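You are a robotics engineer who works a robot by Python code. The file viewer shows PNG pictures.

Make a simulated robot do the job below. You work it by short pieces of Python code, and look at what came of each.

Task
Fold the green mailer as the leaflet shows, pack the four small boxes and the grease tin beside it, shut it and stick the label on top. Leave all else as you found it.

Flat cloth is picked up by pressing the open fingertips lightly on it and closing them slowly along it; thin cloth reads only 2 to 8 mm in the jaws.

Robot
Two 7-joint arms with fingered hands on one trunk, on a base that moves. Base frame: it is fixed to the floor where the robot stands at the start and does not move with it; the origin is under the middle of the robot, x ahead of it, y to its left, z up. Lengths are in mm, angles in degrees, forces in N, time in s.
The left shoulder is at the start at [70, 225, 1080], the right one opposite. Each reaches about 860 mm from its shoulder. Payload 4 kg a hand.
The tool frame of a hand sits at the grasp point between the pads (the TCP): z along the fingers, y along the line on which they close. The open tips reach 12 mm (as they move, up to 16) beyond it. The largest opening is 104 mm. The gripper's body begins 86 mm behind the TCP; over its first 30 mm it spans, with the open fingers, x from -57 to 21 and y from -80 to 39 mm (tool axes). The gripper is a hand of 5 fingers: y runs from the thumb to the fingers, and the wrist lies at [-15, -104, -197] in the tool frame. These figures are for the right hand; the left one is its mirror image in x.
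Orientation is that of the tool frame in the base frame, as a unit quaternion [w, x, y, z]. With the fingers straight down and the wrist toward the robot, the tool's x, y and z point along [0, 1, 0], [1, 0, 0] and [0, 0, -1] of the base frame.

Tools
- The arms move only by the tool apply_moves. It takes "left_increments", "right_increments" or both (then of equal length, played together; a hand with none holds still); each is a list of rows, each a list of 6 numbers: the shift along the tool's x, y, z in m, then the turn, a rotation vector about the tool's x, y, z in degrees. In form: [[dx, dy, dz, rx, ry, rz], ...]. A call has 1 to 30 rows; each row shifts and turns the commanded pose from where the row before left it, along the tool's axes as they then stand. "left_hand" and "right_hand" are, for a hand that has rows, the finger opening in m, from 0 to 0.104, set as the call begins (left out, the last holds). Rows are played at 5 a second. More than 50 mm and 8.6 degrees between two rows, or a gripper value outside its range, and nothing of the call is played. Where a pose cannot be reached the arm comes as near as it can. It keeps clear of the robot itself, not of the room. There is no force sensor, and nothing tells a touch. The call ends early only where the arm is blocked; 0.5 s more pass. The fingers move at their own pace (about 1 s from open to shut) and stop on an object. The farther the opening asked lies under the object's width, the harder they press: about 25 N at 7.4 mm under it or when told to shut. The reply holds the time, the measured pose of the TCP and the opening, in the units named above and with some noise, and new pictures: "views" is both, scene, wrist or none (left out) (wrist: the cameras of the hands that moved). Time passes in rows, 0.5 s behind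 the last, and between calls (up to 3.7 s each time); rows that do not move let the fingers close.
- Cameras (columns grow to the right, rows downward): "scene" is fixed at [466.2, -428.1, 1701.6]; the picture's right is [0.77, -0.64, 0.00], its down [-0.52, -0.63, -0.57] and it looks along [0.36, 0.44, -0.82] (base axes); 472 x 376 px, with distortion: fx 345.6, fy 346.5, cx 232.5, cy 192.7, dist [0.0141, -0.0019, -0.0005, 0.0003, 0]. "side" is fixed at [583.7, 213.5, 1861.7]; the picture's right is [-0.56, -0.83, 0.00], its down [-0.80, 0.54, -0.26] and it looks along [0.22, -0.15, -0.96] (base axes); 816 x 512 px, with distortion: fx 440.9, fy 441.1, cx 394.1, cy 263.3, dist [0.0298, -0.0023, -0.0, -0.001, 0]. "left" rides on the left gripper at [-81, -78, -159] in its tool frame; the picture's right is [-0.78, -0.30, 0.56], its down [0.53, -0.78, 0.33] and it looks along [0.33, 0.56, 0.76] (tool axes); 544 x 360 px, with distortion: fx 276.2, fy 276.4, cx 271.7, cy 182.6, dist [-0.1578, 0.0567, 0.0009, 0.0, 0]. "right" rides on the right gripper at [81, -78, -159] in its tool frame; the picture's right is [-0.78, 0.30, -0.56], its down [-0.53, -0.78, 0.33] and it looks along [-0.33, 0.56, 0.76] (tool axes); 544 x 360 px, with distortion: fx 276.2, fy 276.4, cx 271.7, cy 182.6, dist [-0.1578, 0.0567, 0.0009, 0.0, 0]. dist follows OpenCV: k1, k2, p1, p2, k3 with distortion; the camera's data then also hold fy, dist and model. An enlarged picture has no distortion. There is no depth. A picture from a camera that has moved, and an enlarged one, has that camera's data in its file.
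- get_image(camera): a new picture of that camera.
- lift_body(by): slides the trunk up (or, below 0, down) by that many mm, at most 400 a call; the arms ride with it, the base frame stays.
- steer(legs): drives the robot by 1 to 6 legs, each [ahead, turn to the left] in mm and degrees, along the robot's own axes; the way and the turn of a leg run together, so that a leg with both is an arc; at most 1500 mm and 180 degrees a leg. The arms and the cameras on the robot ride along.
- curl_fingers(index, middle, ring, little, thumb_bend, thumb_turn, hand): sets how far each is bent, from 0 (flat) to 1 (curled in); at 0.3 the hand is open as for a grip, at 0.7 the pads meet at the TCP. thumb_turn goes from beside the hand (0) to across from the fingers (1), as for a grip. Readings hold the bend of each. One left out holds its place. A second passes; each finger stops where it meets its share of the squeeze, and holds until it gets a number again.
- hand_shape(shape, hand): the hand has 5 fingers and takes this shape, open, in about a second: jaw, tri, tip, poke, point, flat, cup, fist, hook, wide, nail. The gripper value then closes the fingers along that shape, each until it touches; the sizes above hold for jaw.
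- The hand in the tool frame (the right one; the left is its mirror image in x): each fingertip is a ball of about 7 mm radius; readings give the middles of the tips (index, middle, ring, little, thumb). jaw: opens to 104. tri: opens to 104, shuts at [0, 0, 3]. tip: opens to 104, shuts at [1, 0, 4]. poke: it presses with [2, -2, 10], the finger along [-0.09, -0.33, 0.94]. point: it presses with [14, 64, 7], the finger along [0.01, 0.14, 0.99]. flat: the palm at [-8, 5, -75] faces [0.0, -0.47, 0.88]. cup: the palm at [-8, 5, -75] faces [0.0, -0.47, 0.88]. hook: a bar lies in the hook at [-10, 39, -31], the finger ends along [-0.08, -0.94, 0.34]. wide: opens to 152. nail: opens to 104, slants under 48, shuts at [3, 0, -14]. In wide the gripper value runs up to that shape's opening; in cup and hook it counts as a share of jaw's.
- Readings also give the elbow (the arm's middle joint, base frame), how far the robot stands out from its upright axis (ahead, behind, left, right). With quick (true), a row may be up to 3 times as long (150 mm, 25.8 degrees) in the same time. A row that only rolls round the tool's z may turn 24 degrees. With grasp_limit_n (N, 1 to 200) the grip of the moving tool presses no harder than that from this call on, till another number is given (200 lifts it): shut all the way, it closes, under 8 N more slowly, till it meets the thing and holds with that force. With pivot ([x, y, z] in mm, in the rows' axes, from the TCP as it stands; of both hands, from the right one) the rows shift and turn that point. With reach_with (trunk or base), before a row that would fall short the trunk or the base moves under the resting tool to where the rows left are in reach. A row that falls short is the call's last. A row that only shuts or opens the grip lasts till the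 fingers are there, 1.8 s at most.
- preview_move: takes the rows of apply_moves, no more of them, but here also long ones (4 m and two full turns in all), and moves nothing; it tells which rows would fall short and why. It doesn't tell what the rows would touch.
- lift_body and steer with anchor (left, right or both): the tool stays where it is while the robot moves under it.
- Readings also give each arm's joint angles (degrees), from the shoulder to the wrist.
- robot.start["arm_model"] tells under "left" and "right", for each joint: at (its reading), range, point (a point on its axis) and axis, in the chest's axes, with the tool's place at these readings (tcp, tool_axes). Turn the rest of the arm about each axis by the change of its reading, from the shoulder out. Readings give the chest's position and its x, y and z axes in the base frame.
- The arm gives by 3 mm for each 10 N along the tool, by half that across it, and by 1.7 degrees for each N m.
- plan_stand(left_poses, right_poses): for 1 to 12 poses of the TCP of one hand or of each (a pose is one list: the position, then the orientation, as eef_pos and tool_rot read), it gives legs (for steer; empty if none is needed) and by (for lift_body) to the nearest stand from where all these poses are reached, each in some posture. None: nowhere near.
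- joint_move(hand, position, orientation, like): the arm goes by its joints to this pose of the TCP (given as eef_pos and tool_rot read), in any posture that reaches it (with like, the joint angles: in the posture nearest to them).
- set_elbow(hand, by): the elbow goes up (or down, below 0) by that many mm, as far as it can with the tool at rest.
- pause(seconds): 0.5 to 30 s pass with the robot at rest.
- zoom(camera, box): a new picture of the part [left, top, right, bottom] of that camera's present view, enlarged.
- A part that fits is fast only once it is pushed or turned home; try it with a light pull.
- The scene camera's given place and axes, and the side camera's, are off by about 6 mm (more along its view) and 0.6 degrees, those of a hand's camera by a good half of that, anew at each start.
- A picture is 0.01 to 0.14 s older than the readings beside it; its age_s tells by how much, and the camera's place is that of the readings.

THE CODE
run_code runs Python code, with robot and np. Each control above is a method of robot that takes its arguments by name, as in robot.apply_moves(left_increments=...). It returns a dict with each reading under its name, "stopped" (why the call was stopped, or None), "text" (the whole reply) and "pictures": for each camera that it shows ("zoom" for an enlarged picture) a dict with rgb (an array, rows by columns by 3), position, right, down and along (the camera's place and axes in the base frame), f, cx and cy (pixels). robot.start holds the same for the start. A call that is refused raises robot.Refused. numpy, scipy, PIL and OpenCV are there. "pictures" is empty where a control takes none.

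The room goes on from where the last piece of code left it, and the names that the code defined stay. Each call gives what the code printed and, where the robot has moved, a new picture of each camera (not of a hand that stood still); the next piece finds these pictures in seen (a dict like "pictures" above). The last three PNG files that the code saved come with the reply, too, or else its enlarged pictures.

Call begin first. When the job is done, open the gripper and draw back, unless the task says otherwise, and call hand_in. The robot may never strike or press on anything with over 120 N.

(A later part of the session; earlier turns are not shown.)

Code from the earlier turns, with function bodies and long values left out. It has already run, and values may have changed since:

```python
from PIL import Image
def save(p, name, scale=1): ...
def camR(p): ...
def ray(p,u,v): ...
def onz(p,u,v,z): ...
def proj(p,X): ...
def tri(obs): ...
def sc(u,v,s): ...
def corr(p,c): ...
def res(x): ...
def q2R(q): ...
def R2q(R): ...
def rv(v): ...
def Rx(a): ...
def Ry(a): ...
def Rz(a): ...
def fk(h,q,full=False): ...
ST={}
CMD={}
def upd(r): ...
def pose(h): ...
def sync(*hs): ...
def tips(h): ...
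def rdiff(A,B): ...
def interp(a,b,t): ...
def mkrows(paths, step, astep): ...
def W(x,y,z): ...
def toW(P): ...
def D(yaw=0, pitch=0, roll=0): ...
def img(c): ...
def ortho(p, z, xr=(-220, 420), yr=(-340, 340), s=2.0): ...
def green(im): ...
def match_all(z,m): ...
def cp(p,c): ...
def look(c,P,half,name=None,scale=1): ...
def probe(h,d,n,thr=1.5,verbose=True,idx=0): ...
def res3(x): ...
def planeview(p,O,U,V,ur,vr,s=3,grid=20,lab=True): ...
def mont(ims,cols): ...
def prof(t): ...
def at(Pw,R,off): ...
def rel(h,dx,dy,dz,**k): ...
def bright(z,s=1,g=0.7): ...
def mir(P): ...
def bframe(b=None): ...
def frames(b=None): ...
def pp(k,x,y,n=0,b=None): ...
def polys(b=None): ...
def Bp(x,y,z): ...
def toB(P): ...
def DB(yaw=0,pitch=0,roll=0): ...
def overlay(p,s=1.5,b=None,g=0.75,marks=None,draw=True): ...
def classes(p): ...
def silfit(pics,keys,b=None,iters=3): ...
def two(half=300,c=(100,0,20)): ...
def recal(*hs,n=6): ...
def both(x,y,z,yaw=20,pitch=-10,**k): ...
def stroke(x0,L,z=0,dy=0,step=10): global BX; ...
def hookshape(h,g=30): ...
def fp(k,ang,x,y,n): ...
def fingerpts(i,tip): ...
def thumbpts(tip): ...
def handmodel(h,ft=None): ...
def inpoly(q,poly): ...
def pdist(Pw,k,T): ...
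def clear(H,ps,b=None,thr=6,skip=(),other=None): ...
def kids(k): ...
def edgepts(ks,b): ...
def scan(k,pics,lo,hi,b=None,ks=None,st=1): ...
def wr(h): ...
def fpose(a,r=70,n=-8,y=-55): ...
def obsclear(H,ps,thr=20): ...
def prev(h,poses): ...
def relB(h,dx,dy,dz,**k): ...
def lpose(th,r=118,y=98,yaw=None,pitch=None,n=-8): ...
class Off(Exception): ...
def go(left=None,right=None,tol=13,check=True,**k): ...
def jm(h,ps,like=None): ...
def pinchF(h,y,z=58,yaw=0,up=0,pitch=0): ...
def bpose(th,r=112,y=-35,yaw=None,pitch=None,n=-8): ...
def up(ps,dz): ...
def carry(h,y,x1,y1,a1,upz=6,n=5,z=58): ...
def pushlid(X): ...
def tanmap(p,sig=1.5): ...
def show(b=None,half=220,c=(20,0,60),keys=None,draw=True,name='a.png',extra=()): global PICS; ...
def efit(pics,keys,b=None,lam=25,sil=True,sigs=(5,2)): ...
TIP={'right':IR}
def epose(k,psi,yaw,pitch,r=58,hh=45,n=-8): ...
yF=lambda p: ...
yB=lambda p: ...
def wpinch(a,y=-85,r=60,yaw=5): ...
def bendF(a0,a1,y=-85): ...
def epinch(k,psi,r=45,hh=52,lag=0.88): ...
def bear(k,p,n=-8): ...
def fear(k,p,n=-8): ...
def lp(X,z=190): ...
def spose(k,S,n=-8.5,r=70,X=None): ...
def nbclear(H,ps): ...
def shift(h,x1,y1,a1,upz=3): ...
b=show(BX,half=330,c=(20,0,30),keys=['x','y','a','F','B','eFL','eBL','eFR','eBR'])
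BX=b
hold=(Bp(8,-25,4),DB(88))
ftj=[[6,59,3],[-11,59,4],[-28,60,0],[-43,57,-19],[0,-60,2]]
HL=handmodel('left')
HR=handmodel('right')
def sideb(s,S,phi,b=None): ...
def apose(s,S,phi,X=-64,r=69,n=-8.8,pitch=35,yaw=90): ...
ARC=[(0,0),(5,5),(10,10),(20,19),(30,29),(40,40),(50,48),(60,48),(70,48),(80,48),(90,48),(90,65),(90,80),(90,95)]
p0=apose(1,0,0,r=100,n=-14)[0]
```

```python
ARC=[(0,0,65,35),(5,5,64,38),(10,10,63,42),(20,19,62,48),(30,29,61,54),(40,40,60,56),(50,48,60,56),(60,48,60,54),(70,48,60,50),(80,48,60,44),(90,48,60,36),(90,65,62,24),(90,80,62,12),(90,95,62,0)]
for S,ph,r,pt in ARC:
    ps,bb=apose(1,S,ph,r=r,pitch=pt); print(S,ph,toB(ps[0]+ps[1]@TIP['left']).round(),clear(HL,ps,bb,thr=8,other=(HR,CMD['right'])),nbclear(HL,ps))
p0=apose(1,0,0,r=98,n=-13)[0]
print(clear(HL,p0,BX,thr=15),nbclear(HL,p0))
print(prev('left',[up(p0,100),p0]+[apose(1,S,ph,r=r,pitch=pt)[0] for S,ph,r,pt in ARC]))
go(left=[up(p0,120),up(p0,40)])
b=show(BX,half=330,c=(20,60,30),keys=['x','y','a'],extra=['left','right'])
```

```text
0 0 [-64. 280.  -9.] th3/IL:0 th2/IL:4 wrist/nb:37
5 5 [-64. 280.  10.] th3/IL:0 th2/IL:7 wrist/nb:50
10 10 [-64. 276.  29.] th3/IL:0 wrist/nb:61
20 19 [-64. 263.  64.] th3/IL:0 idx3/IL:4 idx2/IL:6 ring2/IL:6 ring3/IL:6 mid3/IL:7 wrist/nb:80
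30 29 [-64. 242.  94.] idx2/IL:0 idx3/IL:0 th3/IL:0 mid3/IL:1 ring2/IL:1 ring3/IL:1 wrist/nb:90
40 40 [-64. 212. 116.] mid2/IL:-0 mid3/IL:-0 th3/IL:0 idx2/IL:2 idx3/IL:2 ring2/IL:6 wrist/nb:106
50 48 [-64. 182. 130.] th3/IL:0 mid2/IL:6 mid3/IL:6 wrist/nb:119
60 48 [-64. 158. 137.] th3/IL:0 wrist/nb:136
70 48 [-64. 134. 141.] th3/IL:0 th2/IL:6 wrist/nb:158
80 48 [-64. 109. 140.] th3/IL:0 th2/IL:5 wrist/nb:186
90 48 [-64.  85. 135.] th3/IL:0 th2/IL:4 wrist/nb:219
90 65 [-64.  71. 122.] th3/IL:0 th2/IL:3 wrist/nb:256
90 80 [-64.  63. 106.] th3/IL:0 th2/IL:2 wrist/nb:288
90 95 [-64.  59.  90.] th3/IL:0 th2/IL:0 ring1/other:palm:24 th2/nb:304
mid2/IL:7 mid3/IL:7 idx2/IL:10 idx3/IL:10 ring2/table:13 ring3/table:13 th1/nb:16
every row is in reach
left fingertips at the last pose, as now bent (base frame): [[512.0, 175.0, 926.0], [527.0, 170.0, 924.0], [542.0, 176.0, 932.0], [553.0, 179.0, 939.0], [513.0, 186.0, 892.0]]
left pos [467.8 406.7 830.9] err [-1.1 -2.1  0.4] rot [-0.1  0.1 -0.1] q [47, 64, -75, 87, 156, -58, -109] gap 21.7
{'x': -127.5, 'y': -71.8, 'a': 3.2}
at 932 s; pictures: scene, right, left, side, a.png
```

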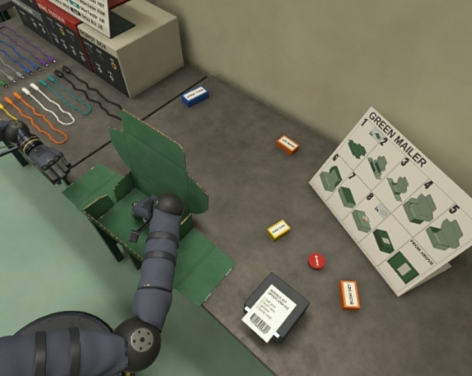

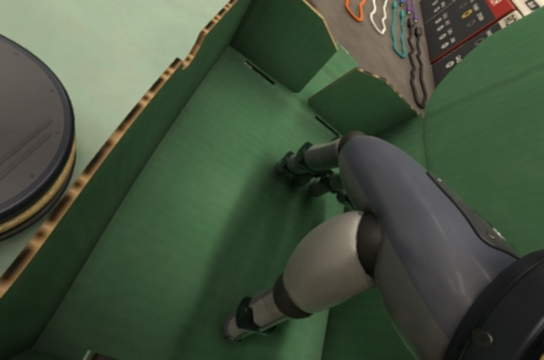

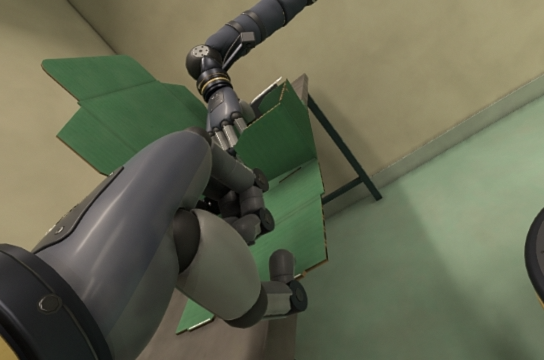

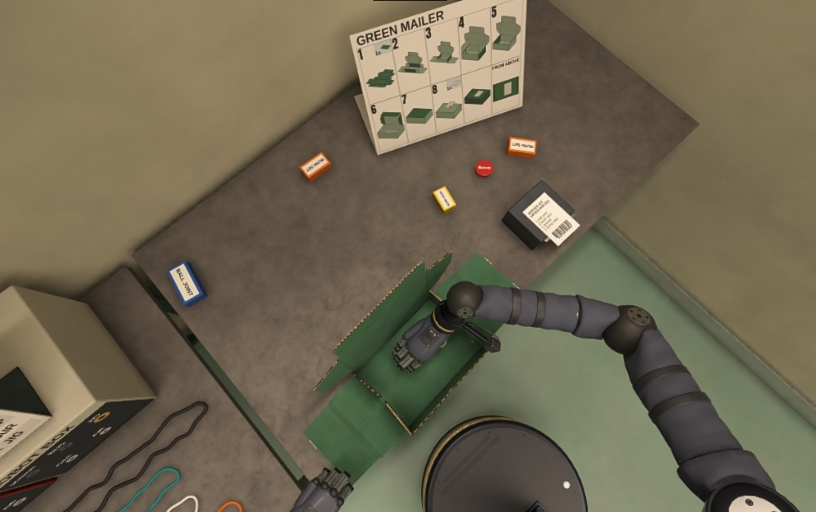

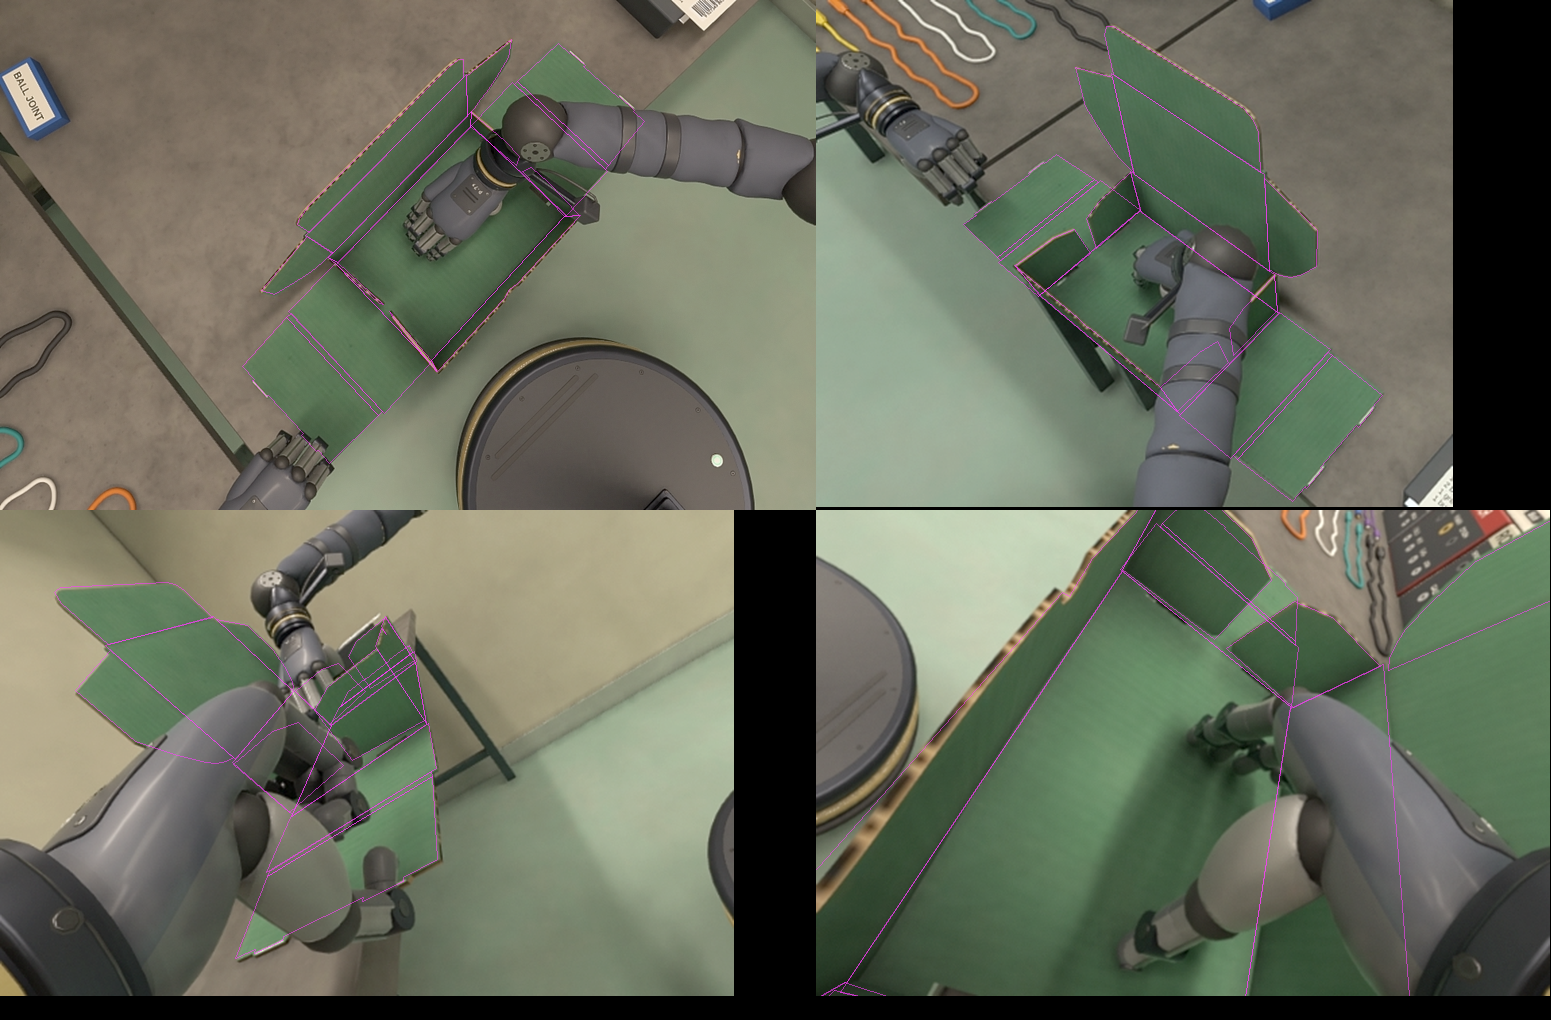

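```python
BX=b
ARC=[(0,0,66,35),(5,5,65,38),(10,10,64,42),(20,19,64,48),(30,29,64,54),(40,40,63,56),(50,48,61,56),(60,48,60,54),(70,48,60,50),(80,48,60,44),(90,48,60,36),(90,65,62,24),(90,80,62,12),(90,95,62,0)]
p0=apose(1,0,0,r=96,n=-12)[0]
go(left=p0,step=10,quiet=True); go(left=apose(1,0,0,r=67,n=-12)[0],step=6)
go(left=[apose(1,S,ph,r=r,pitch=pt)[0] for S,ph,r,pt in ARC[:4]],step=8,astep=4)
b=show(sideb(1,20,19),half=330,c=(20,60,30),keys=['x','y','a','SL','PL','IL'],extra=['left','right'])
```

```text
left pos [472.9 379.  791. ] err [-1.4  0.4 -0.5] rot [ 0.  -0.  -0.1] q [34, 56, -60, 83, 145, -58, -104] gap 21.7
left pos [477.8 363.5 874.5] err [0.2 1.3 0. ] rot [ 0.2  0.1 -0. ] q [24, 54, -39, 89, 146, -64, -98] gap 21.9
{'x': -127.2, 'y': -72.1, 'a': 3.4, 'SL': 22.5, 'PL': -9.6, 'IL': 23.6}
at 938 s; pictures: scene, left, side, a.png
```

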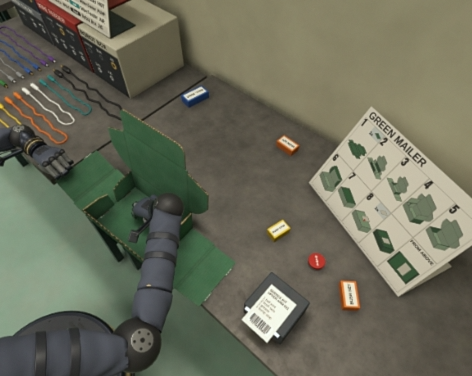

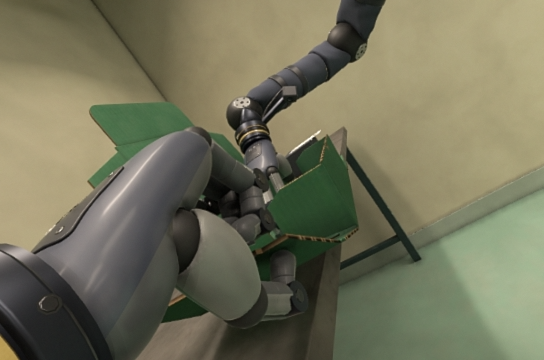

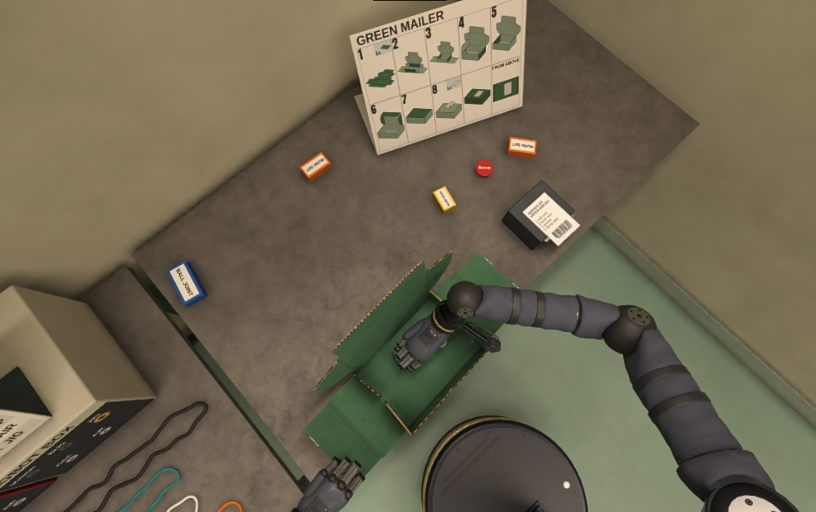

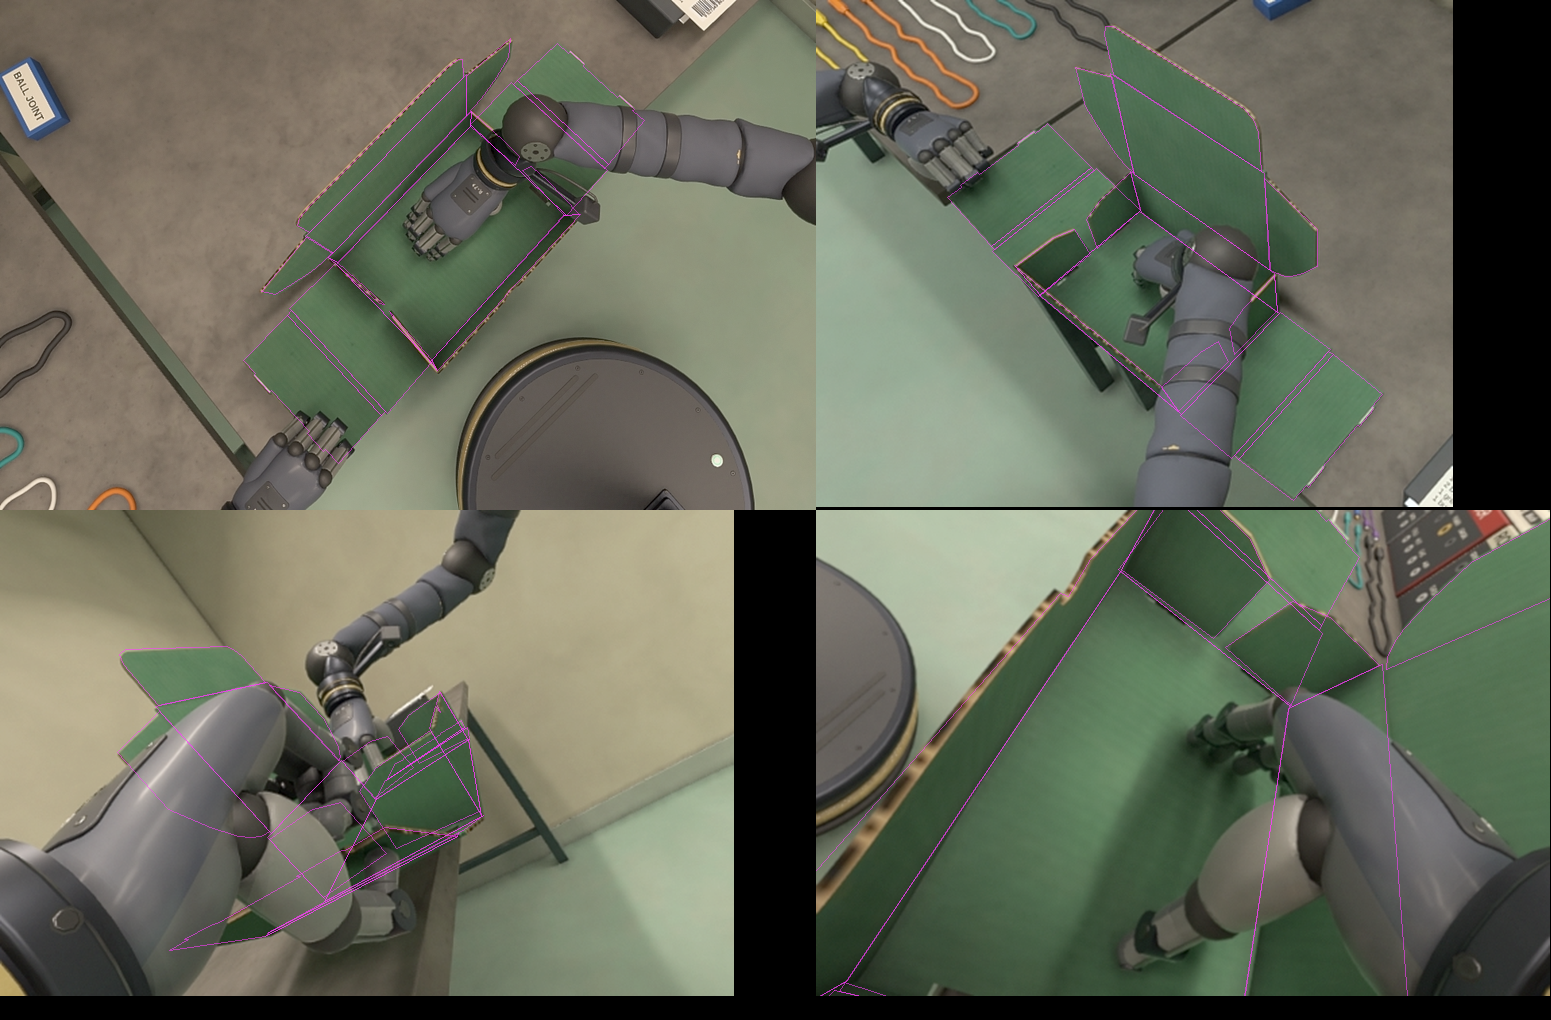

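```python
ARC=[(30,26,65,54),(40,34,65,56),(50,40,64,56),(60,42,63,54)]
go(left=[apose(1,S,ph,r=r,pitch=pt)[0] for S,ph,r,pt in ARC],step=8,astep=4)
def sfit(s,b0,extra=('left','right'),keys=('x','y','a'),c=None,half=300,draw=True):
    global PICS
    cc='L' if s>0 else 'R'
    pics=two(half,c or (20,50*s,40))+[wr(h) for h in extra]
    b1=efit(pics,list(keys)+['S'+cc,'I'+cc],b0)
    ph=b1['P'+cc]+b1['I'+cc]; b1['P'+cc]=b1['I'+cc]=ph/2
    b1=efit(pics,list(keys)+['S'+cc,'I'+cc],b1)
    ims=[overlay(pics[0],1,b1,draw=draw),overlay(pics[1],1.35,b1,draw=draw)]+[overlay(p,1.35,b1,draw=draw) for p in pics[2:]]
    M=mont(ims,2); M.crop((0,0,816+(735 if len(extra)>1 else 638),M.height)).save('a.png'); PICS=pics
    print('S',b1['S'+cc],'phi',round(b1['P'+cc]+b1['I'+cc],1)); return b1
b=sfit(1,sideb(1,60,42))
```

```text
left pos [496.8 264.6 952.7] err [-0.9  0.2 -0.8] rot [ 0.2  0.1 -0.1] q [27, 44, -36, 100, 137, -54, -82] gap 21.8
{'x': -127.5, 'y': -72.2, 'a': 3.5, 'SL': 65.0, 'IL': 9.8}
{'x': -127.5, 'y': -71.9, 'a': 3.5, 'SL': 65.6, 'IL': 14.8}
S 65.6 phi 30.2
at 942 s; pictures: scene, left, side, a.png
```

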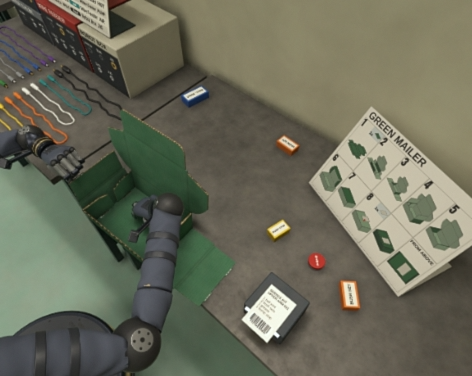

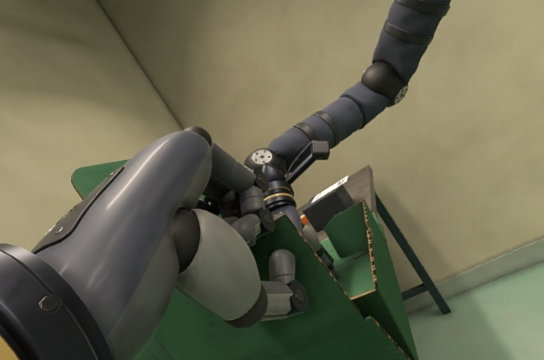

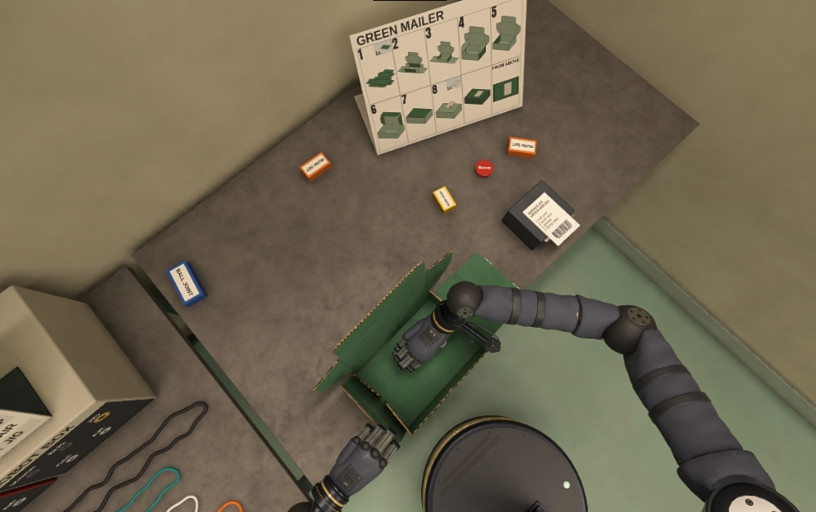

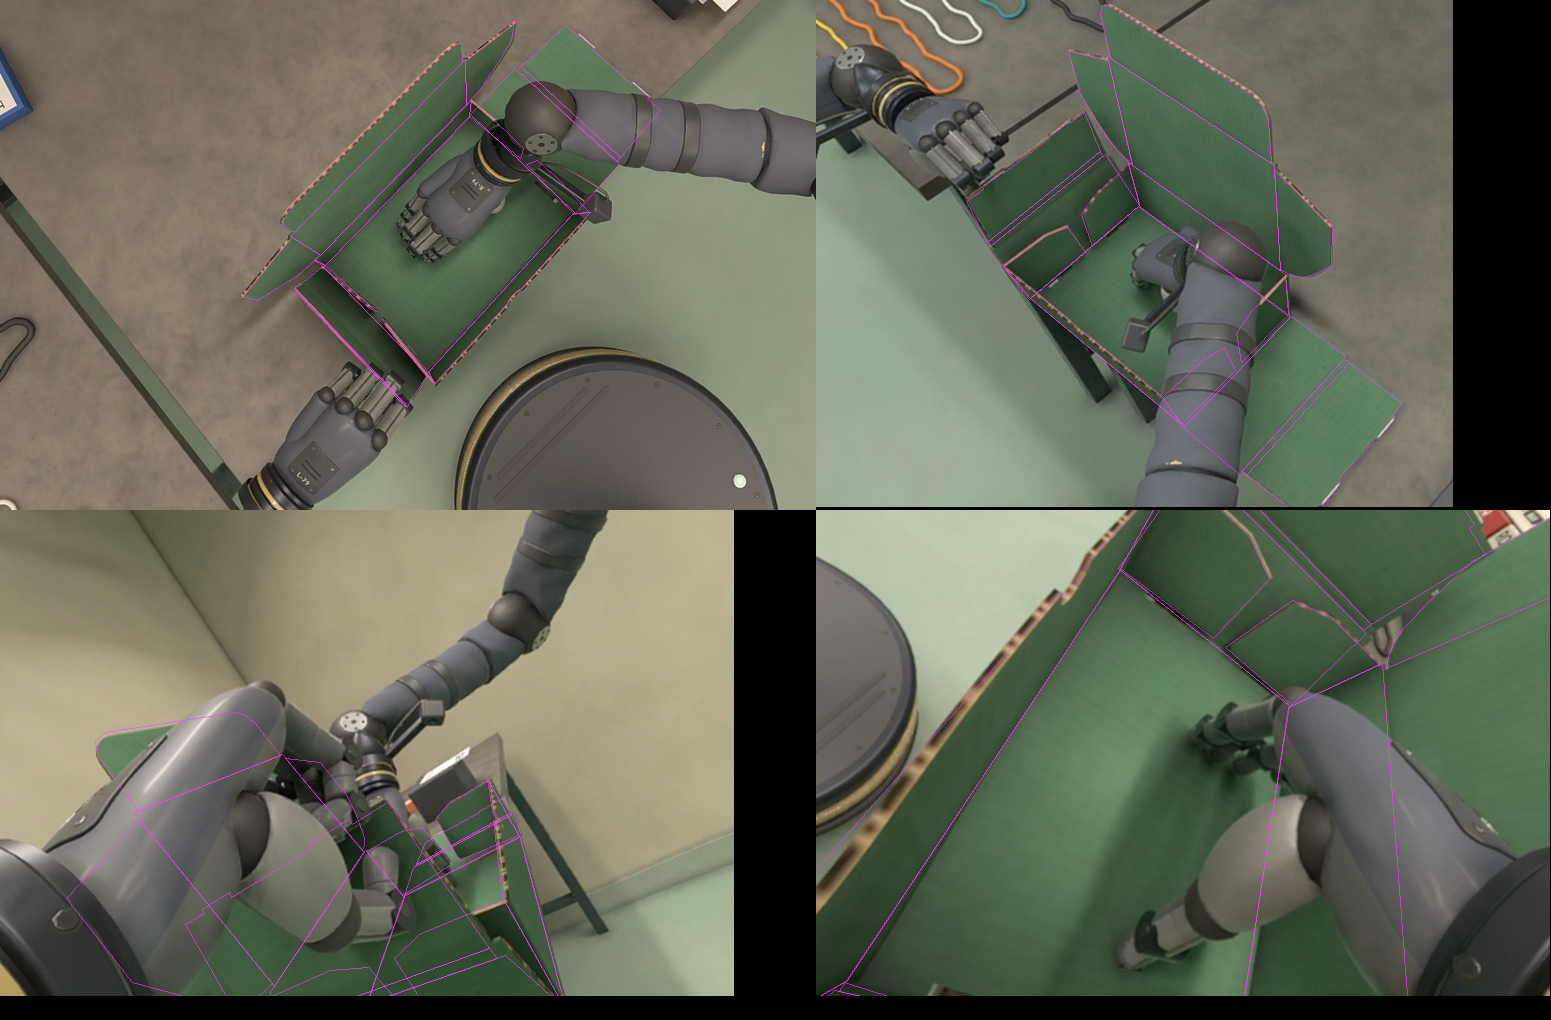

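```python
BX.update(x=b['x'],y=b['y'],a=b['a'])
ARC=[(75,32,63,50),(85,32,63,44),(90,38,63,38),(90,50,63,32),(90,65,63,22),(90,80,63,12)]
for S,ph,r,pt in ARC+[(90,95,63,0),(90,110,63,-10)]:
    ps,bb=apose(1,S,ph,r=r,pitch=pt); print(S,ph,clear(HL,ps,bb,thr=8,other=(HR,CMD['right'])),'| R:',clear(HR,CMD['right'],bb,thr=15,skip=('base',)))
go(left=[apose(1,S,ph,r=r,pitch=pt)[0] for S,ph,r,pt in ARC],step=8,astep=4)
b=sfit(1,sideb(1,90,80))
```

```text
75 32 th3/IL:0 | R: mid3/table:-5 idx3/table:-4 th3/table:-4 ring3/table:-3 mid2/table:10 idx2/table:12
85 32 th3/IL:0 | R: mid3/table:-5 idx3/table:-4 th3/table:-4 ring3/table:-3 mid2/table:10 idx2/table:12
90 38 th3/IL:0 th2/IL:7 | R: mid3/table:-5 idx3/table:-4 th3/table:-4 ring3/table:-3 mid2/table:10 idx2/table:12
90 50 th3/IL:0 th2/IL:5 | R: mid3/table:-5 idx3/table:-4 th3/table:-4 ring3/table:-3 mid2/table:10 idx2/table:12
90 65 th3/IL:0 th2/IL:3 | R: mid3/table:-5 idx3/table:-4 th3/table:-4 ring3/table:-3 mid2/table:10 idx2/table:12
90 80 th3/IL:0 th2/IL:2 | R: mid3/table:-5 idx3/table:-4 th3/table:-4 ring3/table:-3 mid2/table:10 idx2/table:12
90 95 th3/IL:0 th2/IL:0 ring1/other:palm:25 | R: mid3/table:-5 idx3/table:-4 th3/table:-4 ring3/table:-3 mid2/table:10 idx2/table:12
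90 110 th2/IL:-1 th3/IL:-1 lit1/other:palm:8 | R: mid3/table:-5 idx3/table:-4 th3/table:-4 ring3/table:-3 mid1/IL:6 mid2/IL:8
left pos [517.2 164.7 899.9] err [-0.9  0.8  0.6] rot [ 0.2 -0.2 -0.1] q [62, 33, -73, 102, 88, -51, -27] gap 20.9
{'x': -127.5, 'y': -72.7, 'a': 3.6, 'SL': 90.0, 'IL': 38.8}
{'x': -127.5, 'y': -73.2, 'a': 3.7, 'SL': 90.0, 'IL': 39.4}
S 90.0 phi 78.8
at 946 s; pictures: scene, left, side, a.png
```

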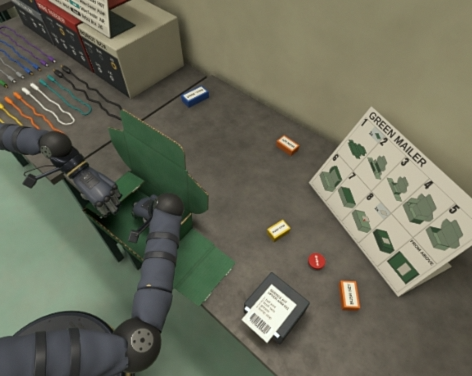

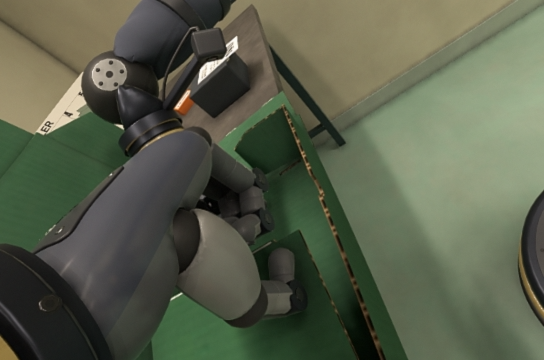

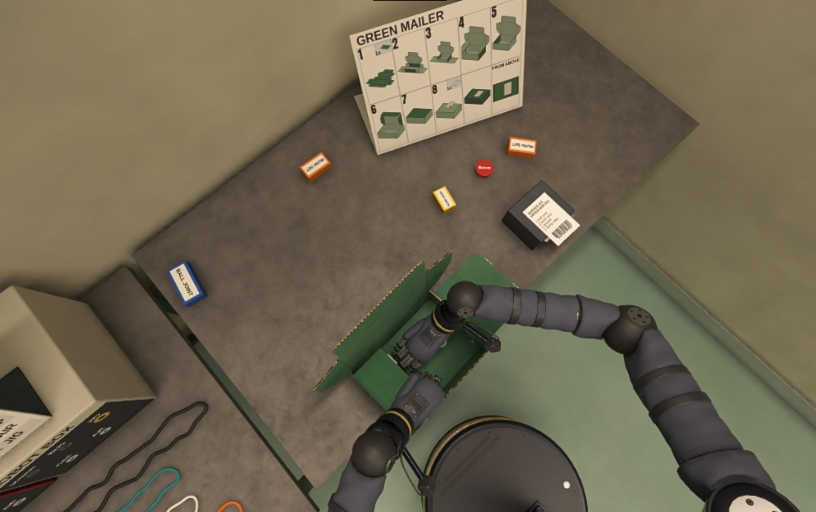

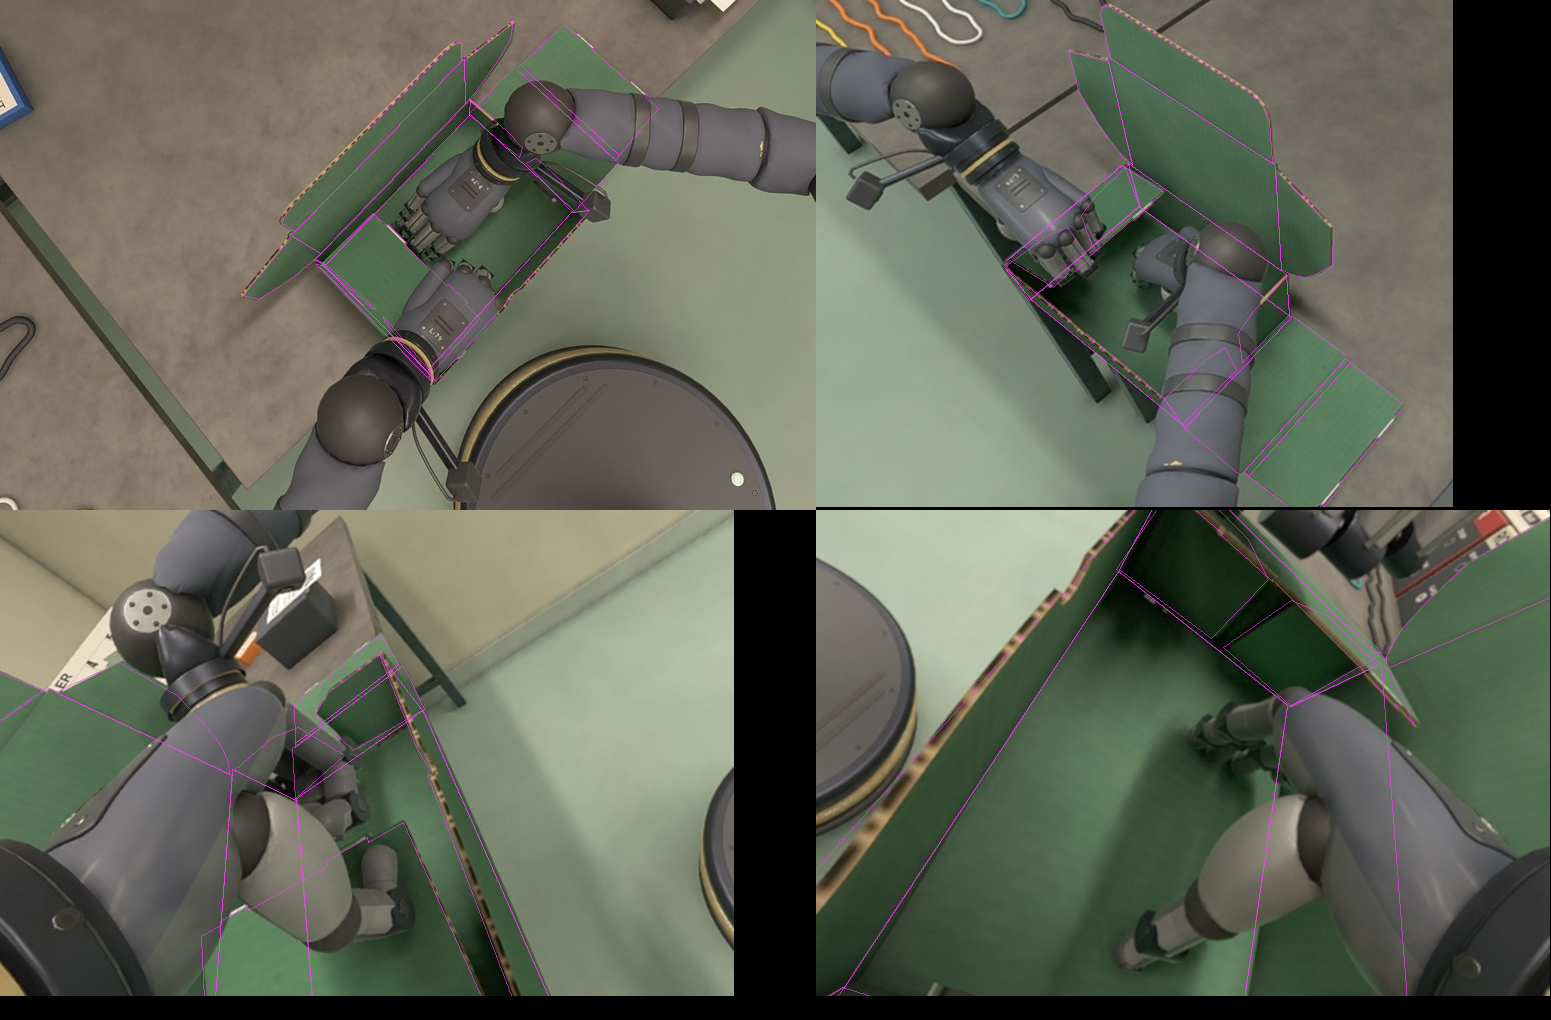

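```python
BX.update(x=b['x'],y=b['y'],a=b['a'])
go(left=[apose(1,S,ph,r=r,pitch=pt)[0] for S,ph,r,pt in [(90,90,63,5),(90,101,63,-2)]],step=8,astep=4,hold=2)
ARC=[(90,80,64,12),(90,60,65,24),(85,45,66,32),(75,36,67,40),(65,30,68,46),(55,26,68,50)]
go(left=[apose(1,S,ph,r=r,pitch=pt)[0] for S,ph,r,pt in ARC],step=10,astep=5)
b=sfit(1,sideb(1,55,26))
```

```text
left pos [517.  162.6 870.4] err [-1.4  0.8  0.8] rot [ 0.3 -0.1  0.2] q [68, 26, -80, 98, 81, -59, -18] gap 21.2
left pos [489.6 291.  951.5] err [-0.8 -1.3  1.7] rot [ 0.1  0.4 -0.1] q [28, 50, -37, 101, 139, -54, -82] gap 21.4
{'x': -127.5, 'y': -70.1, 'a': 3.6, 'SL': 68.1, 'IL': 40.6}
{'x': -127.5, 'y': -70.1, 'a': 3.5, 'SL': 67.0, 'IL': 27.9}
S 67.0 phi 54.7
at 952 s; pictures: scene, left, side, a.png
```

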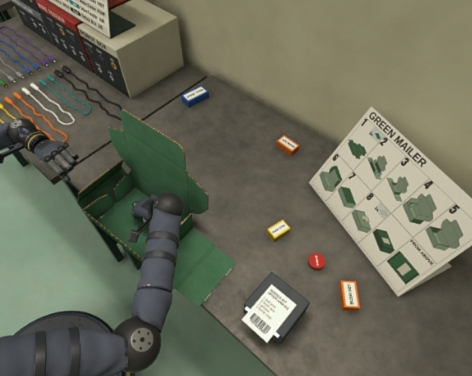

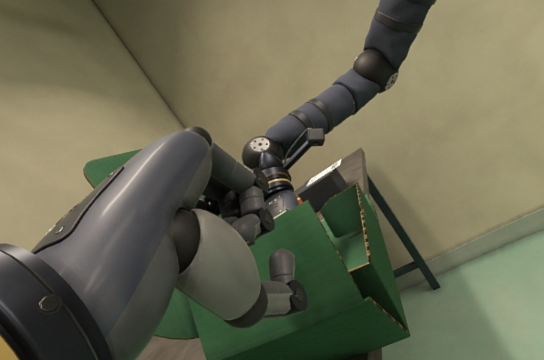

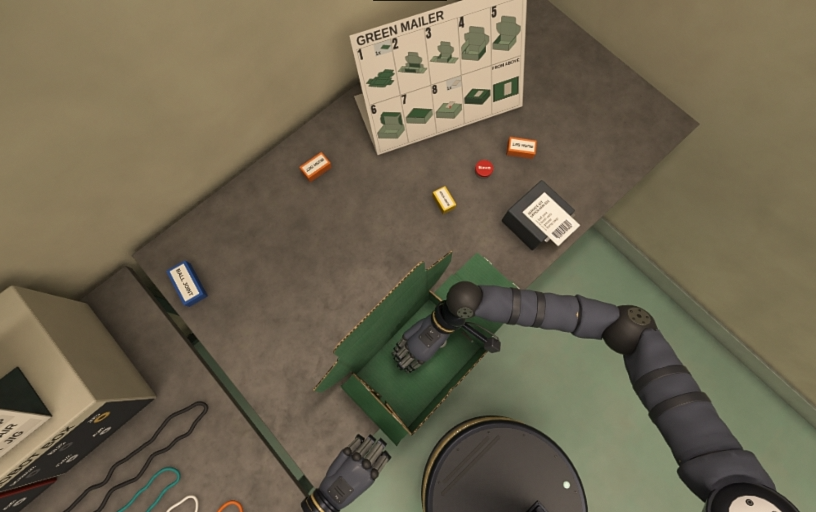

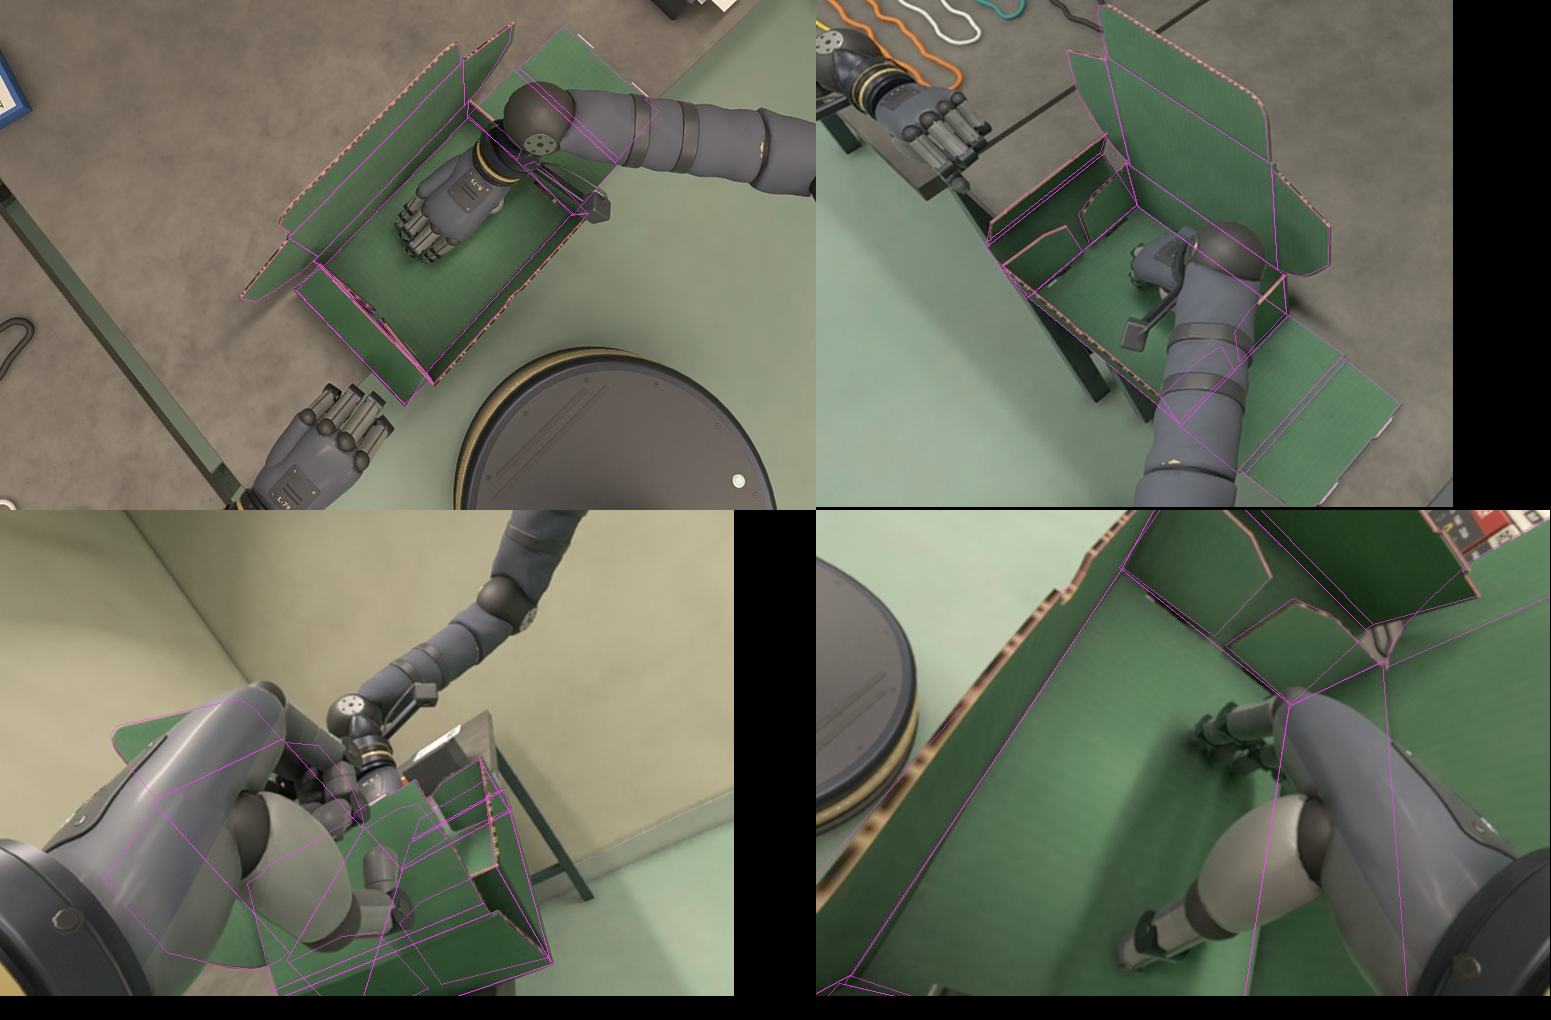

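```python
BX=b
relB('left',0,50,50,quiet=True)
upd(robot.hand_shape(shape='jaw',hand='left'))
JT={}
for g in [104,90,75,60,45,30,20,10,0]:
    go(lg=g,hold=3,quiet=True); JT[g]=np.array(ST['left_fingertips'],float); print(g,ST['left_finger_gap'],JT[g].round(1).tolist())
go(lg=80,hold=3,quiet=True)
rel('right',0,0,22,quiet=True); go(rg=60,hold=3,quiet=True)
print(ST['right_fingertips'])
Image.new('RGB',(8,8)).save('a.png')
```

```text
104 102.4 [[-5.4, 53.8, 3.5], [11.3, 58.9, 4.0], [27.8, 58.6, 0.9], [42.5, 57.2, -18.6], [-0.6, -59.8, 1.3]]
90 92.2 [[-5.5, 49.7, 4.9], [10.7, 52.8, 3.5], [26.9, 52.2, 0.1], [41.8, 50.8, -16.9], [-0.3, -52.8, 3.3]]
75 72.7 [[-6.2, 45.2, 4.3], [10.6, 45.0, 4.1], [27.3, 46.1, 0.1], [43.3, 45.6, -13.0], [0.1, -45.3, 3.0]]
60 59.2 [[-5.2, 36.8, 4.6], [11.2, 37.0, 4.3], [26.5, 38.4, 0.5], [42.2, 36.7, -10.9], [-0.4, -37.7, 3.1]]
45 45.3 [[-5.7, 29.6, 5.1], [10.2, 29.3, 3.8], [27.7, 30.2, -0.1], [42.7, 31.4, -13.6], [0.1, -30.0, 3.5]]
30 29.4 [[-5.8, 21.4, 4.0], [10.7, 21.3, 2.9], [27.4, 22.7, 0.7], [42.9, 24.9, -13.2], [0.0, -23.0, 3.0]]
20 22.6 [[-6.1, 17.5, 4.7], [11.2, 17.3, 3.7], [26.0, 17.4, -0.4], [43.4, 19.2, -12.8], [0.1, -17.9, 1.9]]
10 9.2 [[-5.7, 12.0, 4.1], [11.4, 12.7, 3.5], [26.6, 13.1, 0.0], [42.2, 14.6, -13.2], [0.1, -12.6, 3.1]]
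0 0.0 [[-7.1, 4.7, 4.4], [11.1, 4.5, 2.8], [26.6, 2.8, -0.2], [42.9, 6.2, -12.1], [0.7, 1.7, 0.9]]
[[5.5, 37.0, 3.9], [-11.1, 36.5, 4.1], [-27.8, 37.8, 0.1], [-42.4, 39.2, -12.0], [-0.2, -38.3, 2.9]]
at 971 s; pictures: scene, right, left, side, a.png
```

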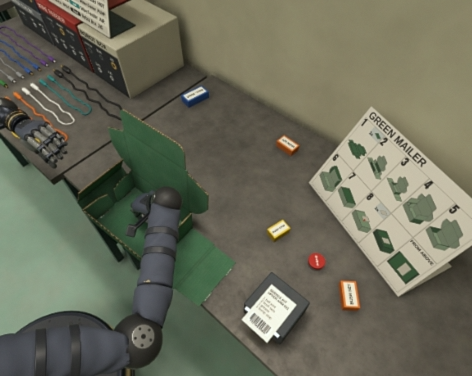

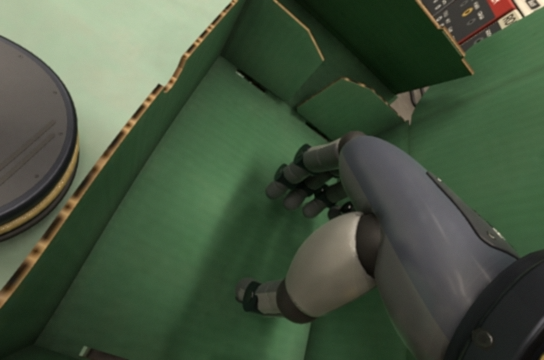

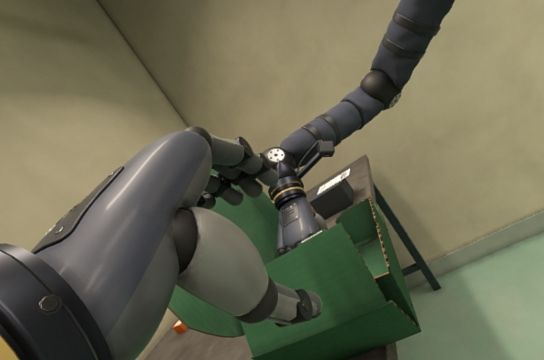

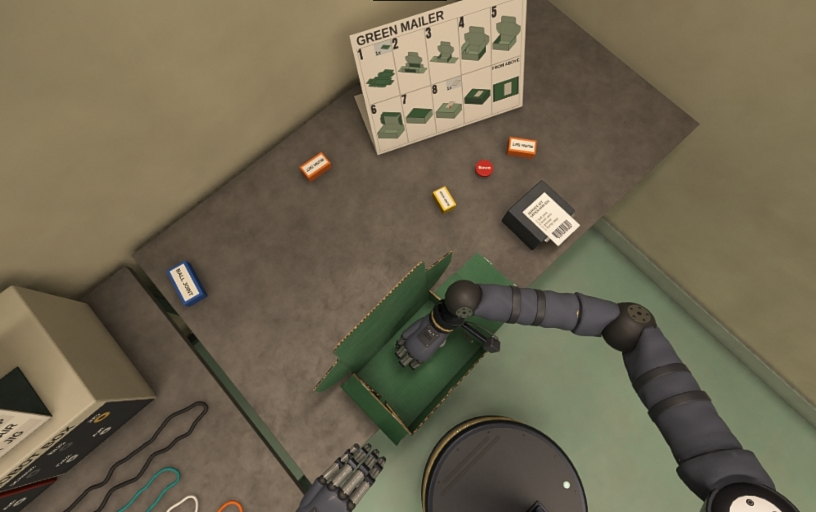

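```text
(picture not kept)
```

```python
def jtips(h,g):
    y=g/2+7; t=np.array([[6,y,4],[-11,y,4],[-27,y+1,0],[-42.5,y+1.5,-13],[0,-y-.7,3]],float)
    if h=='left': t[:,0]*=-1
    return t
def bpose(s,S,phi,r,pitch,X=-11,nf=-8.0,nt=-8.2,g=None):
    c='L' if s>0 else 'R'; bb=sideb(s,S,phi)
    if phi>150: pass
    R=DB(-s*90,pitch); Pf=pp('I'+c,X,s*(215.5+r),nf,bb); t,Rs=frames(bb)['S'+c]; N=Rs[:,2]; P0=t+Rs@np.array([0,s*126.8,nt])
    u=-R[:,1]; d=((P0-Pf)@N)/(u@N)
    if g is None: g=d-14.7
    return at(Pf,R,[0,g/2+7,4]),g,bb,toB(Pf),toB(Pf+u*(g+14.7))
holdR=(Bp(10,-58,4),DB(88)); HR=handmodel('right')
print('R',clear(HR,holdR,BX,thr=15,skip=('base',)))
PB=[(67,55,58,50),(78,57,58,44),(90,60,58,36),(90,75,58,29),(90,90,58,22),(90,105,58,15),(90,120,58,8),(90,135,59,3),(90,150,60,0),(90,160,60,0),(90,170,61,0),(90,180,61,0)]
for S,ph,r,pt in PB:
    ps,g,bb,f,t=bpose(1,S,ph,r,pt); H=handmodel('left',jtips('left',g))
    print(S,ph,'g %.0f'%g,f[1:].round(),t[1:].round(),clear(H,ps,bb,thr=6,other=(HR,holdR)),'| R',clear(HR,holdR,bb,thr=15,skip=('base','table')).replace('table','t')[-30:])
print(prev('left',[bpose(1,*a)[0] for a in PB]))
```

```text
R mid3/table:-6 idx3/table:-6 th3/table:-5 ring3/table:-2 mid2/table:6 idx2/table:9
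67 55 g 46 [134. 136.] [173.  89.] idx3/IL:-0 mid3/IL:-0 ring3/IL:4 | R 5 ring3/t:-2 mid2/t:6 idx2/t:9
78 57 g 51 [106. 133.] [154.  88.] idx3/IL:-0 mid3/IL:-0 ring3/IL:4 th3/PL:4 th3/IL:4 th3/SL:5 | R 5 ring3/t:-2 mid2/t:6 idx2/t:9
90 60 g 57 [ 77. 124.] [135.  82.] mid3/IL:-0 idx3/IL:-0 th3/PL:0 th3/SL:0 ring3/IL:4 th3/IL:5 | R 5 ring3/t:-2 mid2/t:6 idx2/t:9
90 75 g 61 [ 69. 110.] [135.  73.] idx3/IL:-0 mid3/IL:-0 th3/SL:0 th3/PL:3 ring3/IL:4 | R 5 ring3/t:-2 mid2/t:6 idx2/t:9
90 90 g 62 [64. 95.] [135.  66.] idx3/IL:-0 mid3/IL:-0 th3/SL:0 ring3/IL:4 th3/PL:5 | R 5 ring3/t:-2 mid2/t:6 idx2/t:9
90 105 g 60 [63. 79.] [135.  59.] idx3/IL:-0 mid3/IL:-0 th3/SL:-0 ring3/IL:4 th2/SL:5 th2/PL:5 | R 5 ring3/t:-2 mid2/t:6 idx2/t:9
90 120 g 54 [67. 63.] [135.  54.] idx3/IL:-0 mid3/IL:-0 th3/SL:-0 th2/SL:3 ring3/IL:4 th2/PL:4 | R 5 ring3/t:-2 mid2/t:6 idx2/t:9
90 135 g 47 [73. 48.] [135.  45.] idx3/IL:-0 mid3/IL:-0 th3/SL:-0 th2/SL:2 ring3/IL:3 th2/PL:5 | R 5 ring3/t:-2 mid2/t:6 idx2/t:9
90 150 g 37 [83. 36.] [135.  36.] th3/SL:-0 idx3/IL:-0 mid3/IL:-0 ring3/IL:3 th2/SL:3 | R 5 ring3/t:-2 mid2/t:6 idx2/t:9
90 160 g 28 [92. 29.] [135.  29.] th3/SL:-0 idx3/IL:-0 mid3/IL:-0 ring3/IL:2 th2/SL:3 | R 5 ring3/t:-2 mid2/t:6 idx2/t:9
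90 170 g 19 [101.  24.] [135.  24.] th3/SL:-0 idx3/IL:-0 mid3/IL:-0 ring3/IL:1 th2/SL:3 lit3/IL:4 | R 5 ring3/t:-2 mid2/t:6 idx2/t:9
90 180 g 9 [112.  21.] [135.  21.] th3/SL:-0 idx3/IL:-0 mid3/IL:-0 idx3/eFL:0 ring3/IL:1 ring3/eBL:1 | R 5 ring3/t:-2 mid2/t:6 idx2/t:9
every row is in reach
left fingertips at the last pose, as now bent (base frame): [[554.0, 213.0, 824.0], [570.0, 217.0, 824.0], [586.0, 219.0, 828.0], [602.0, 223.0, 843.0], [540.0, 308.0, 825.0]]
at 971 s; pictures: scene, side
```

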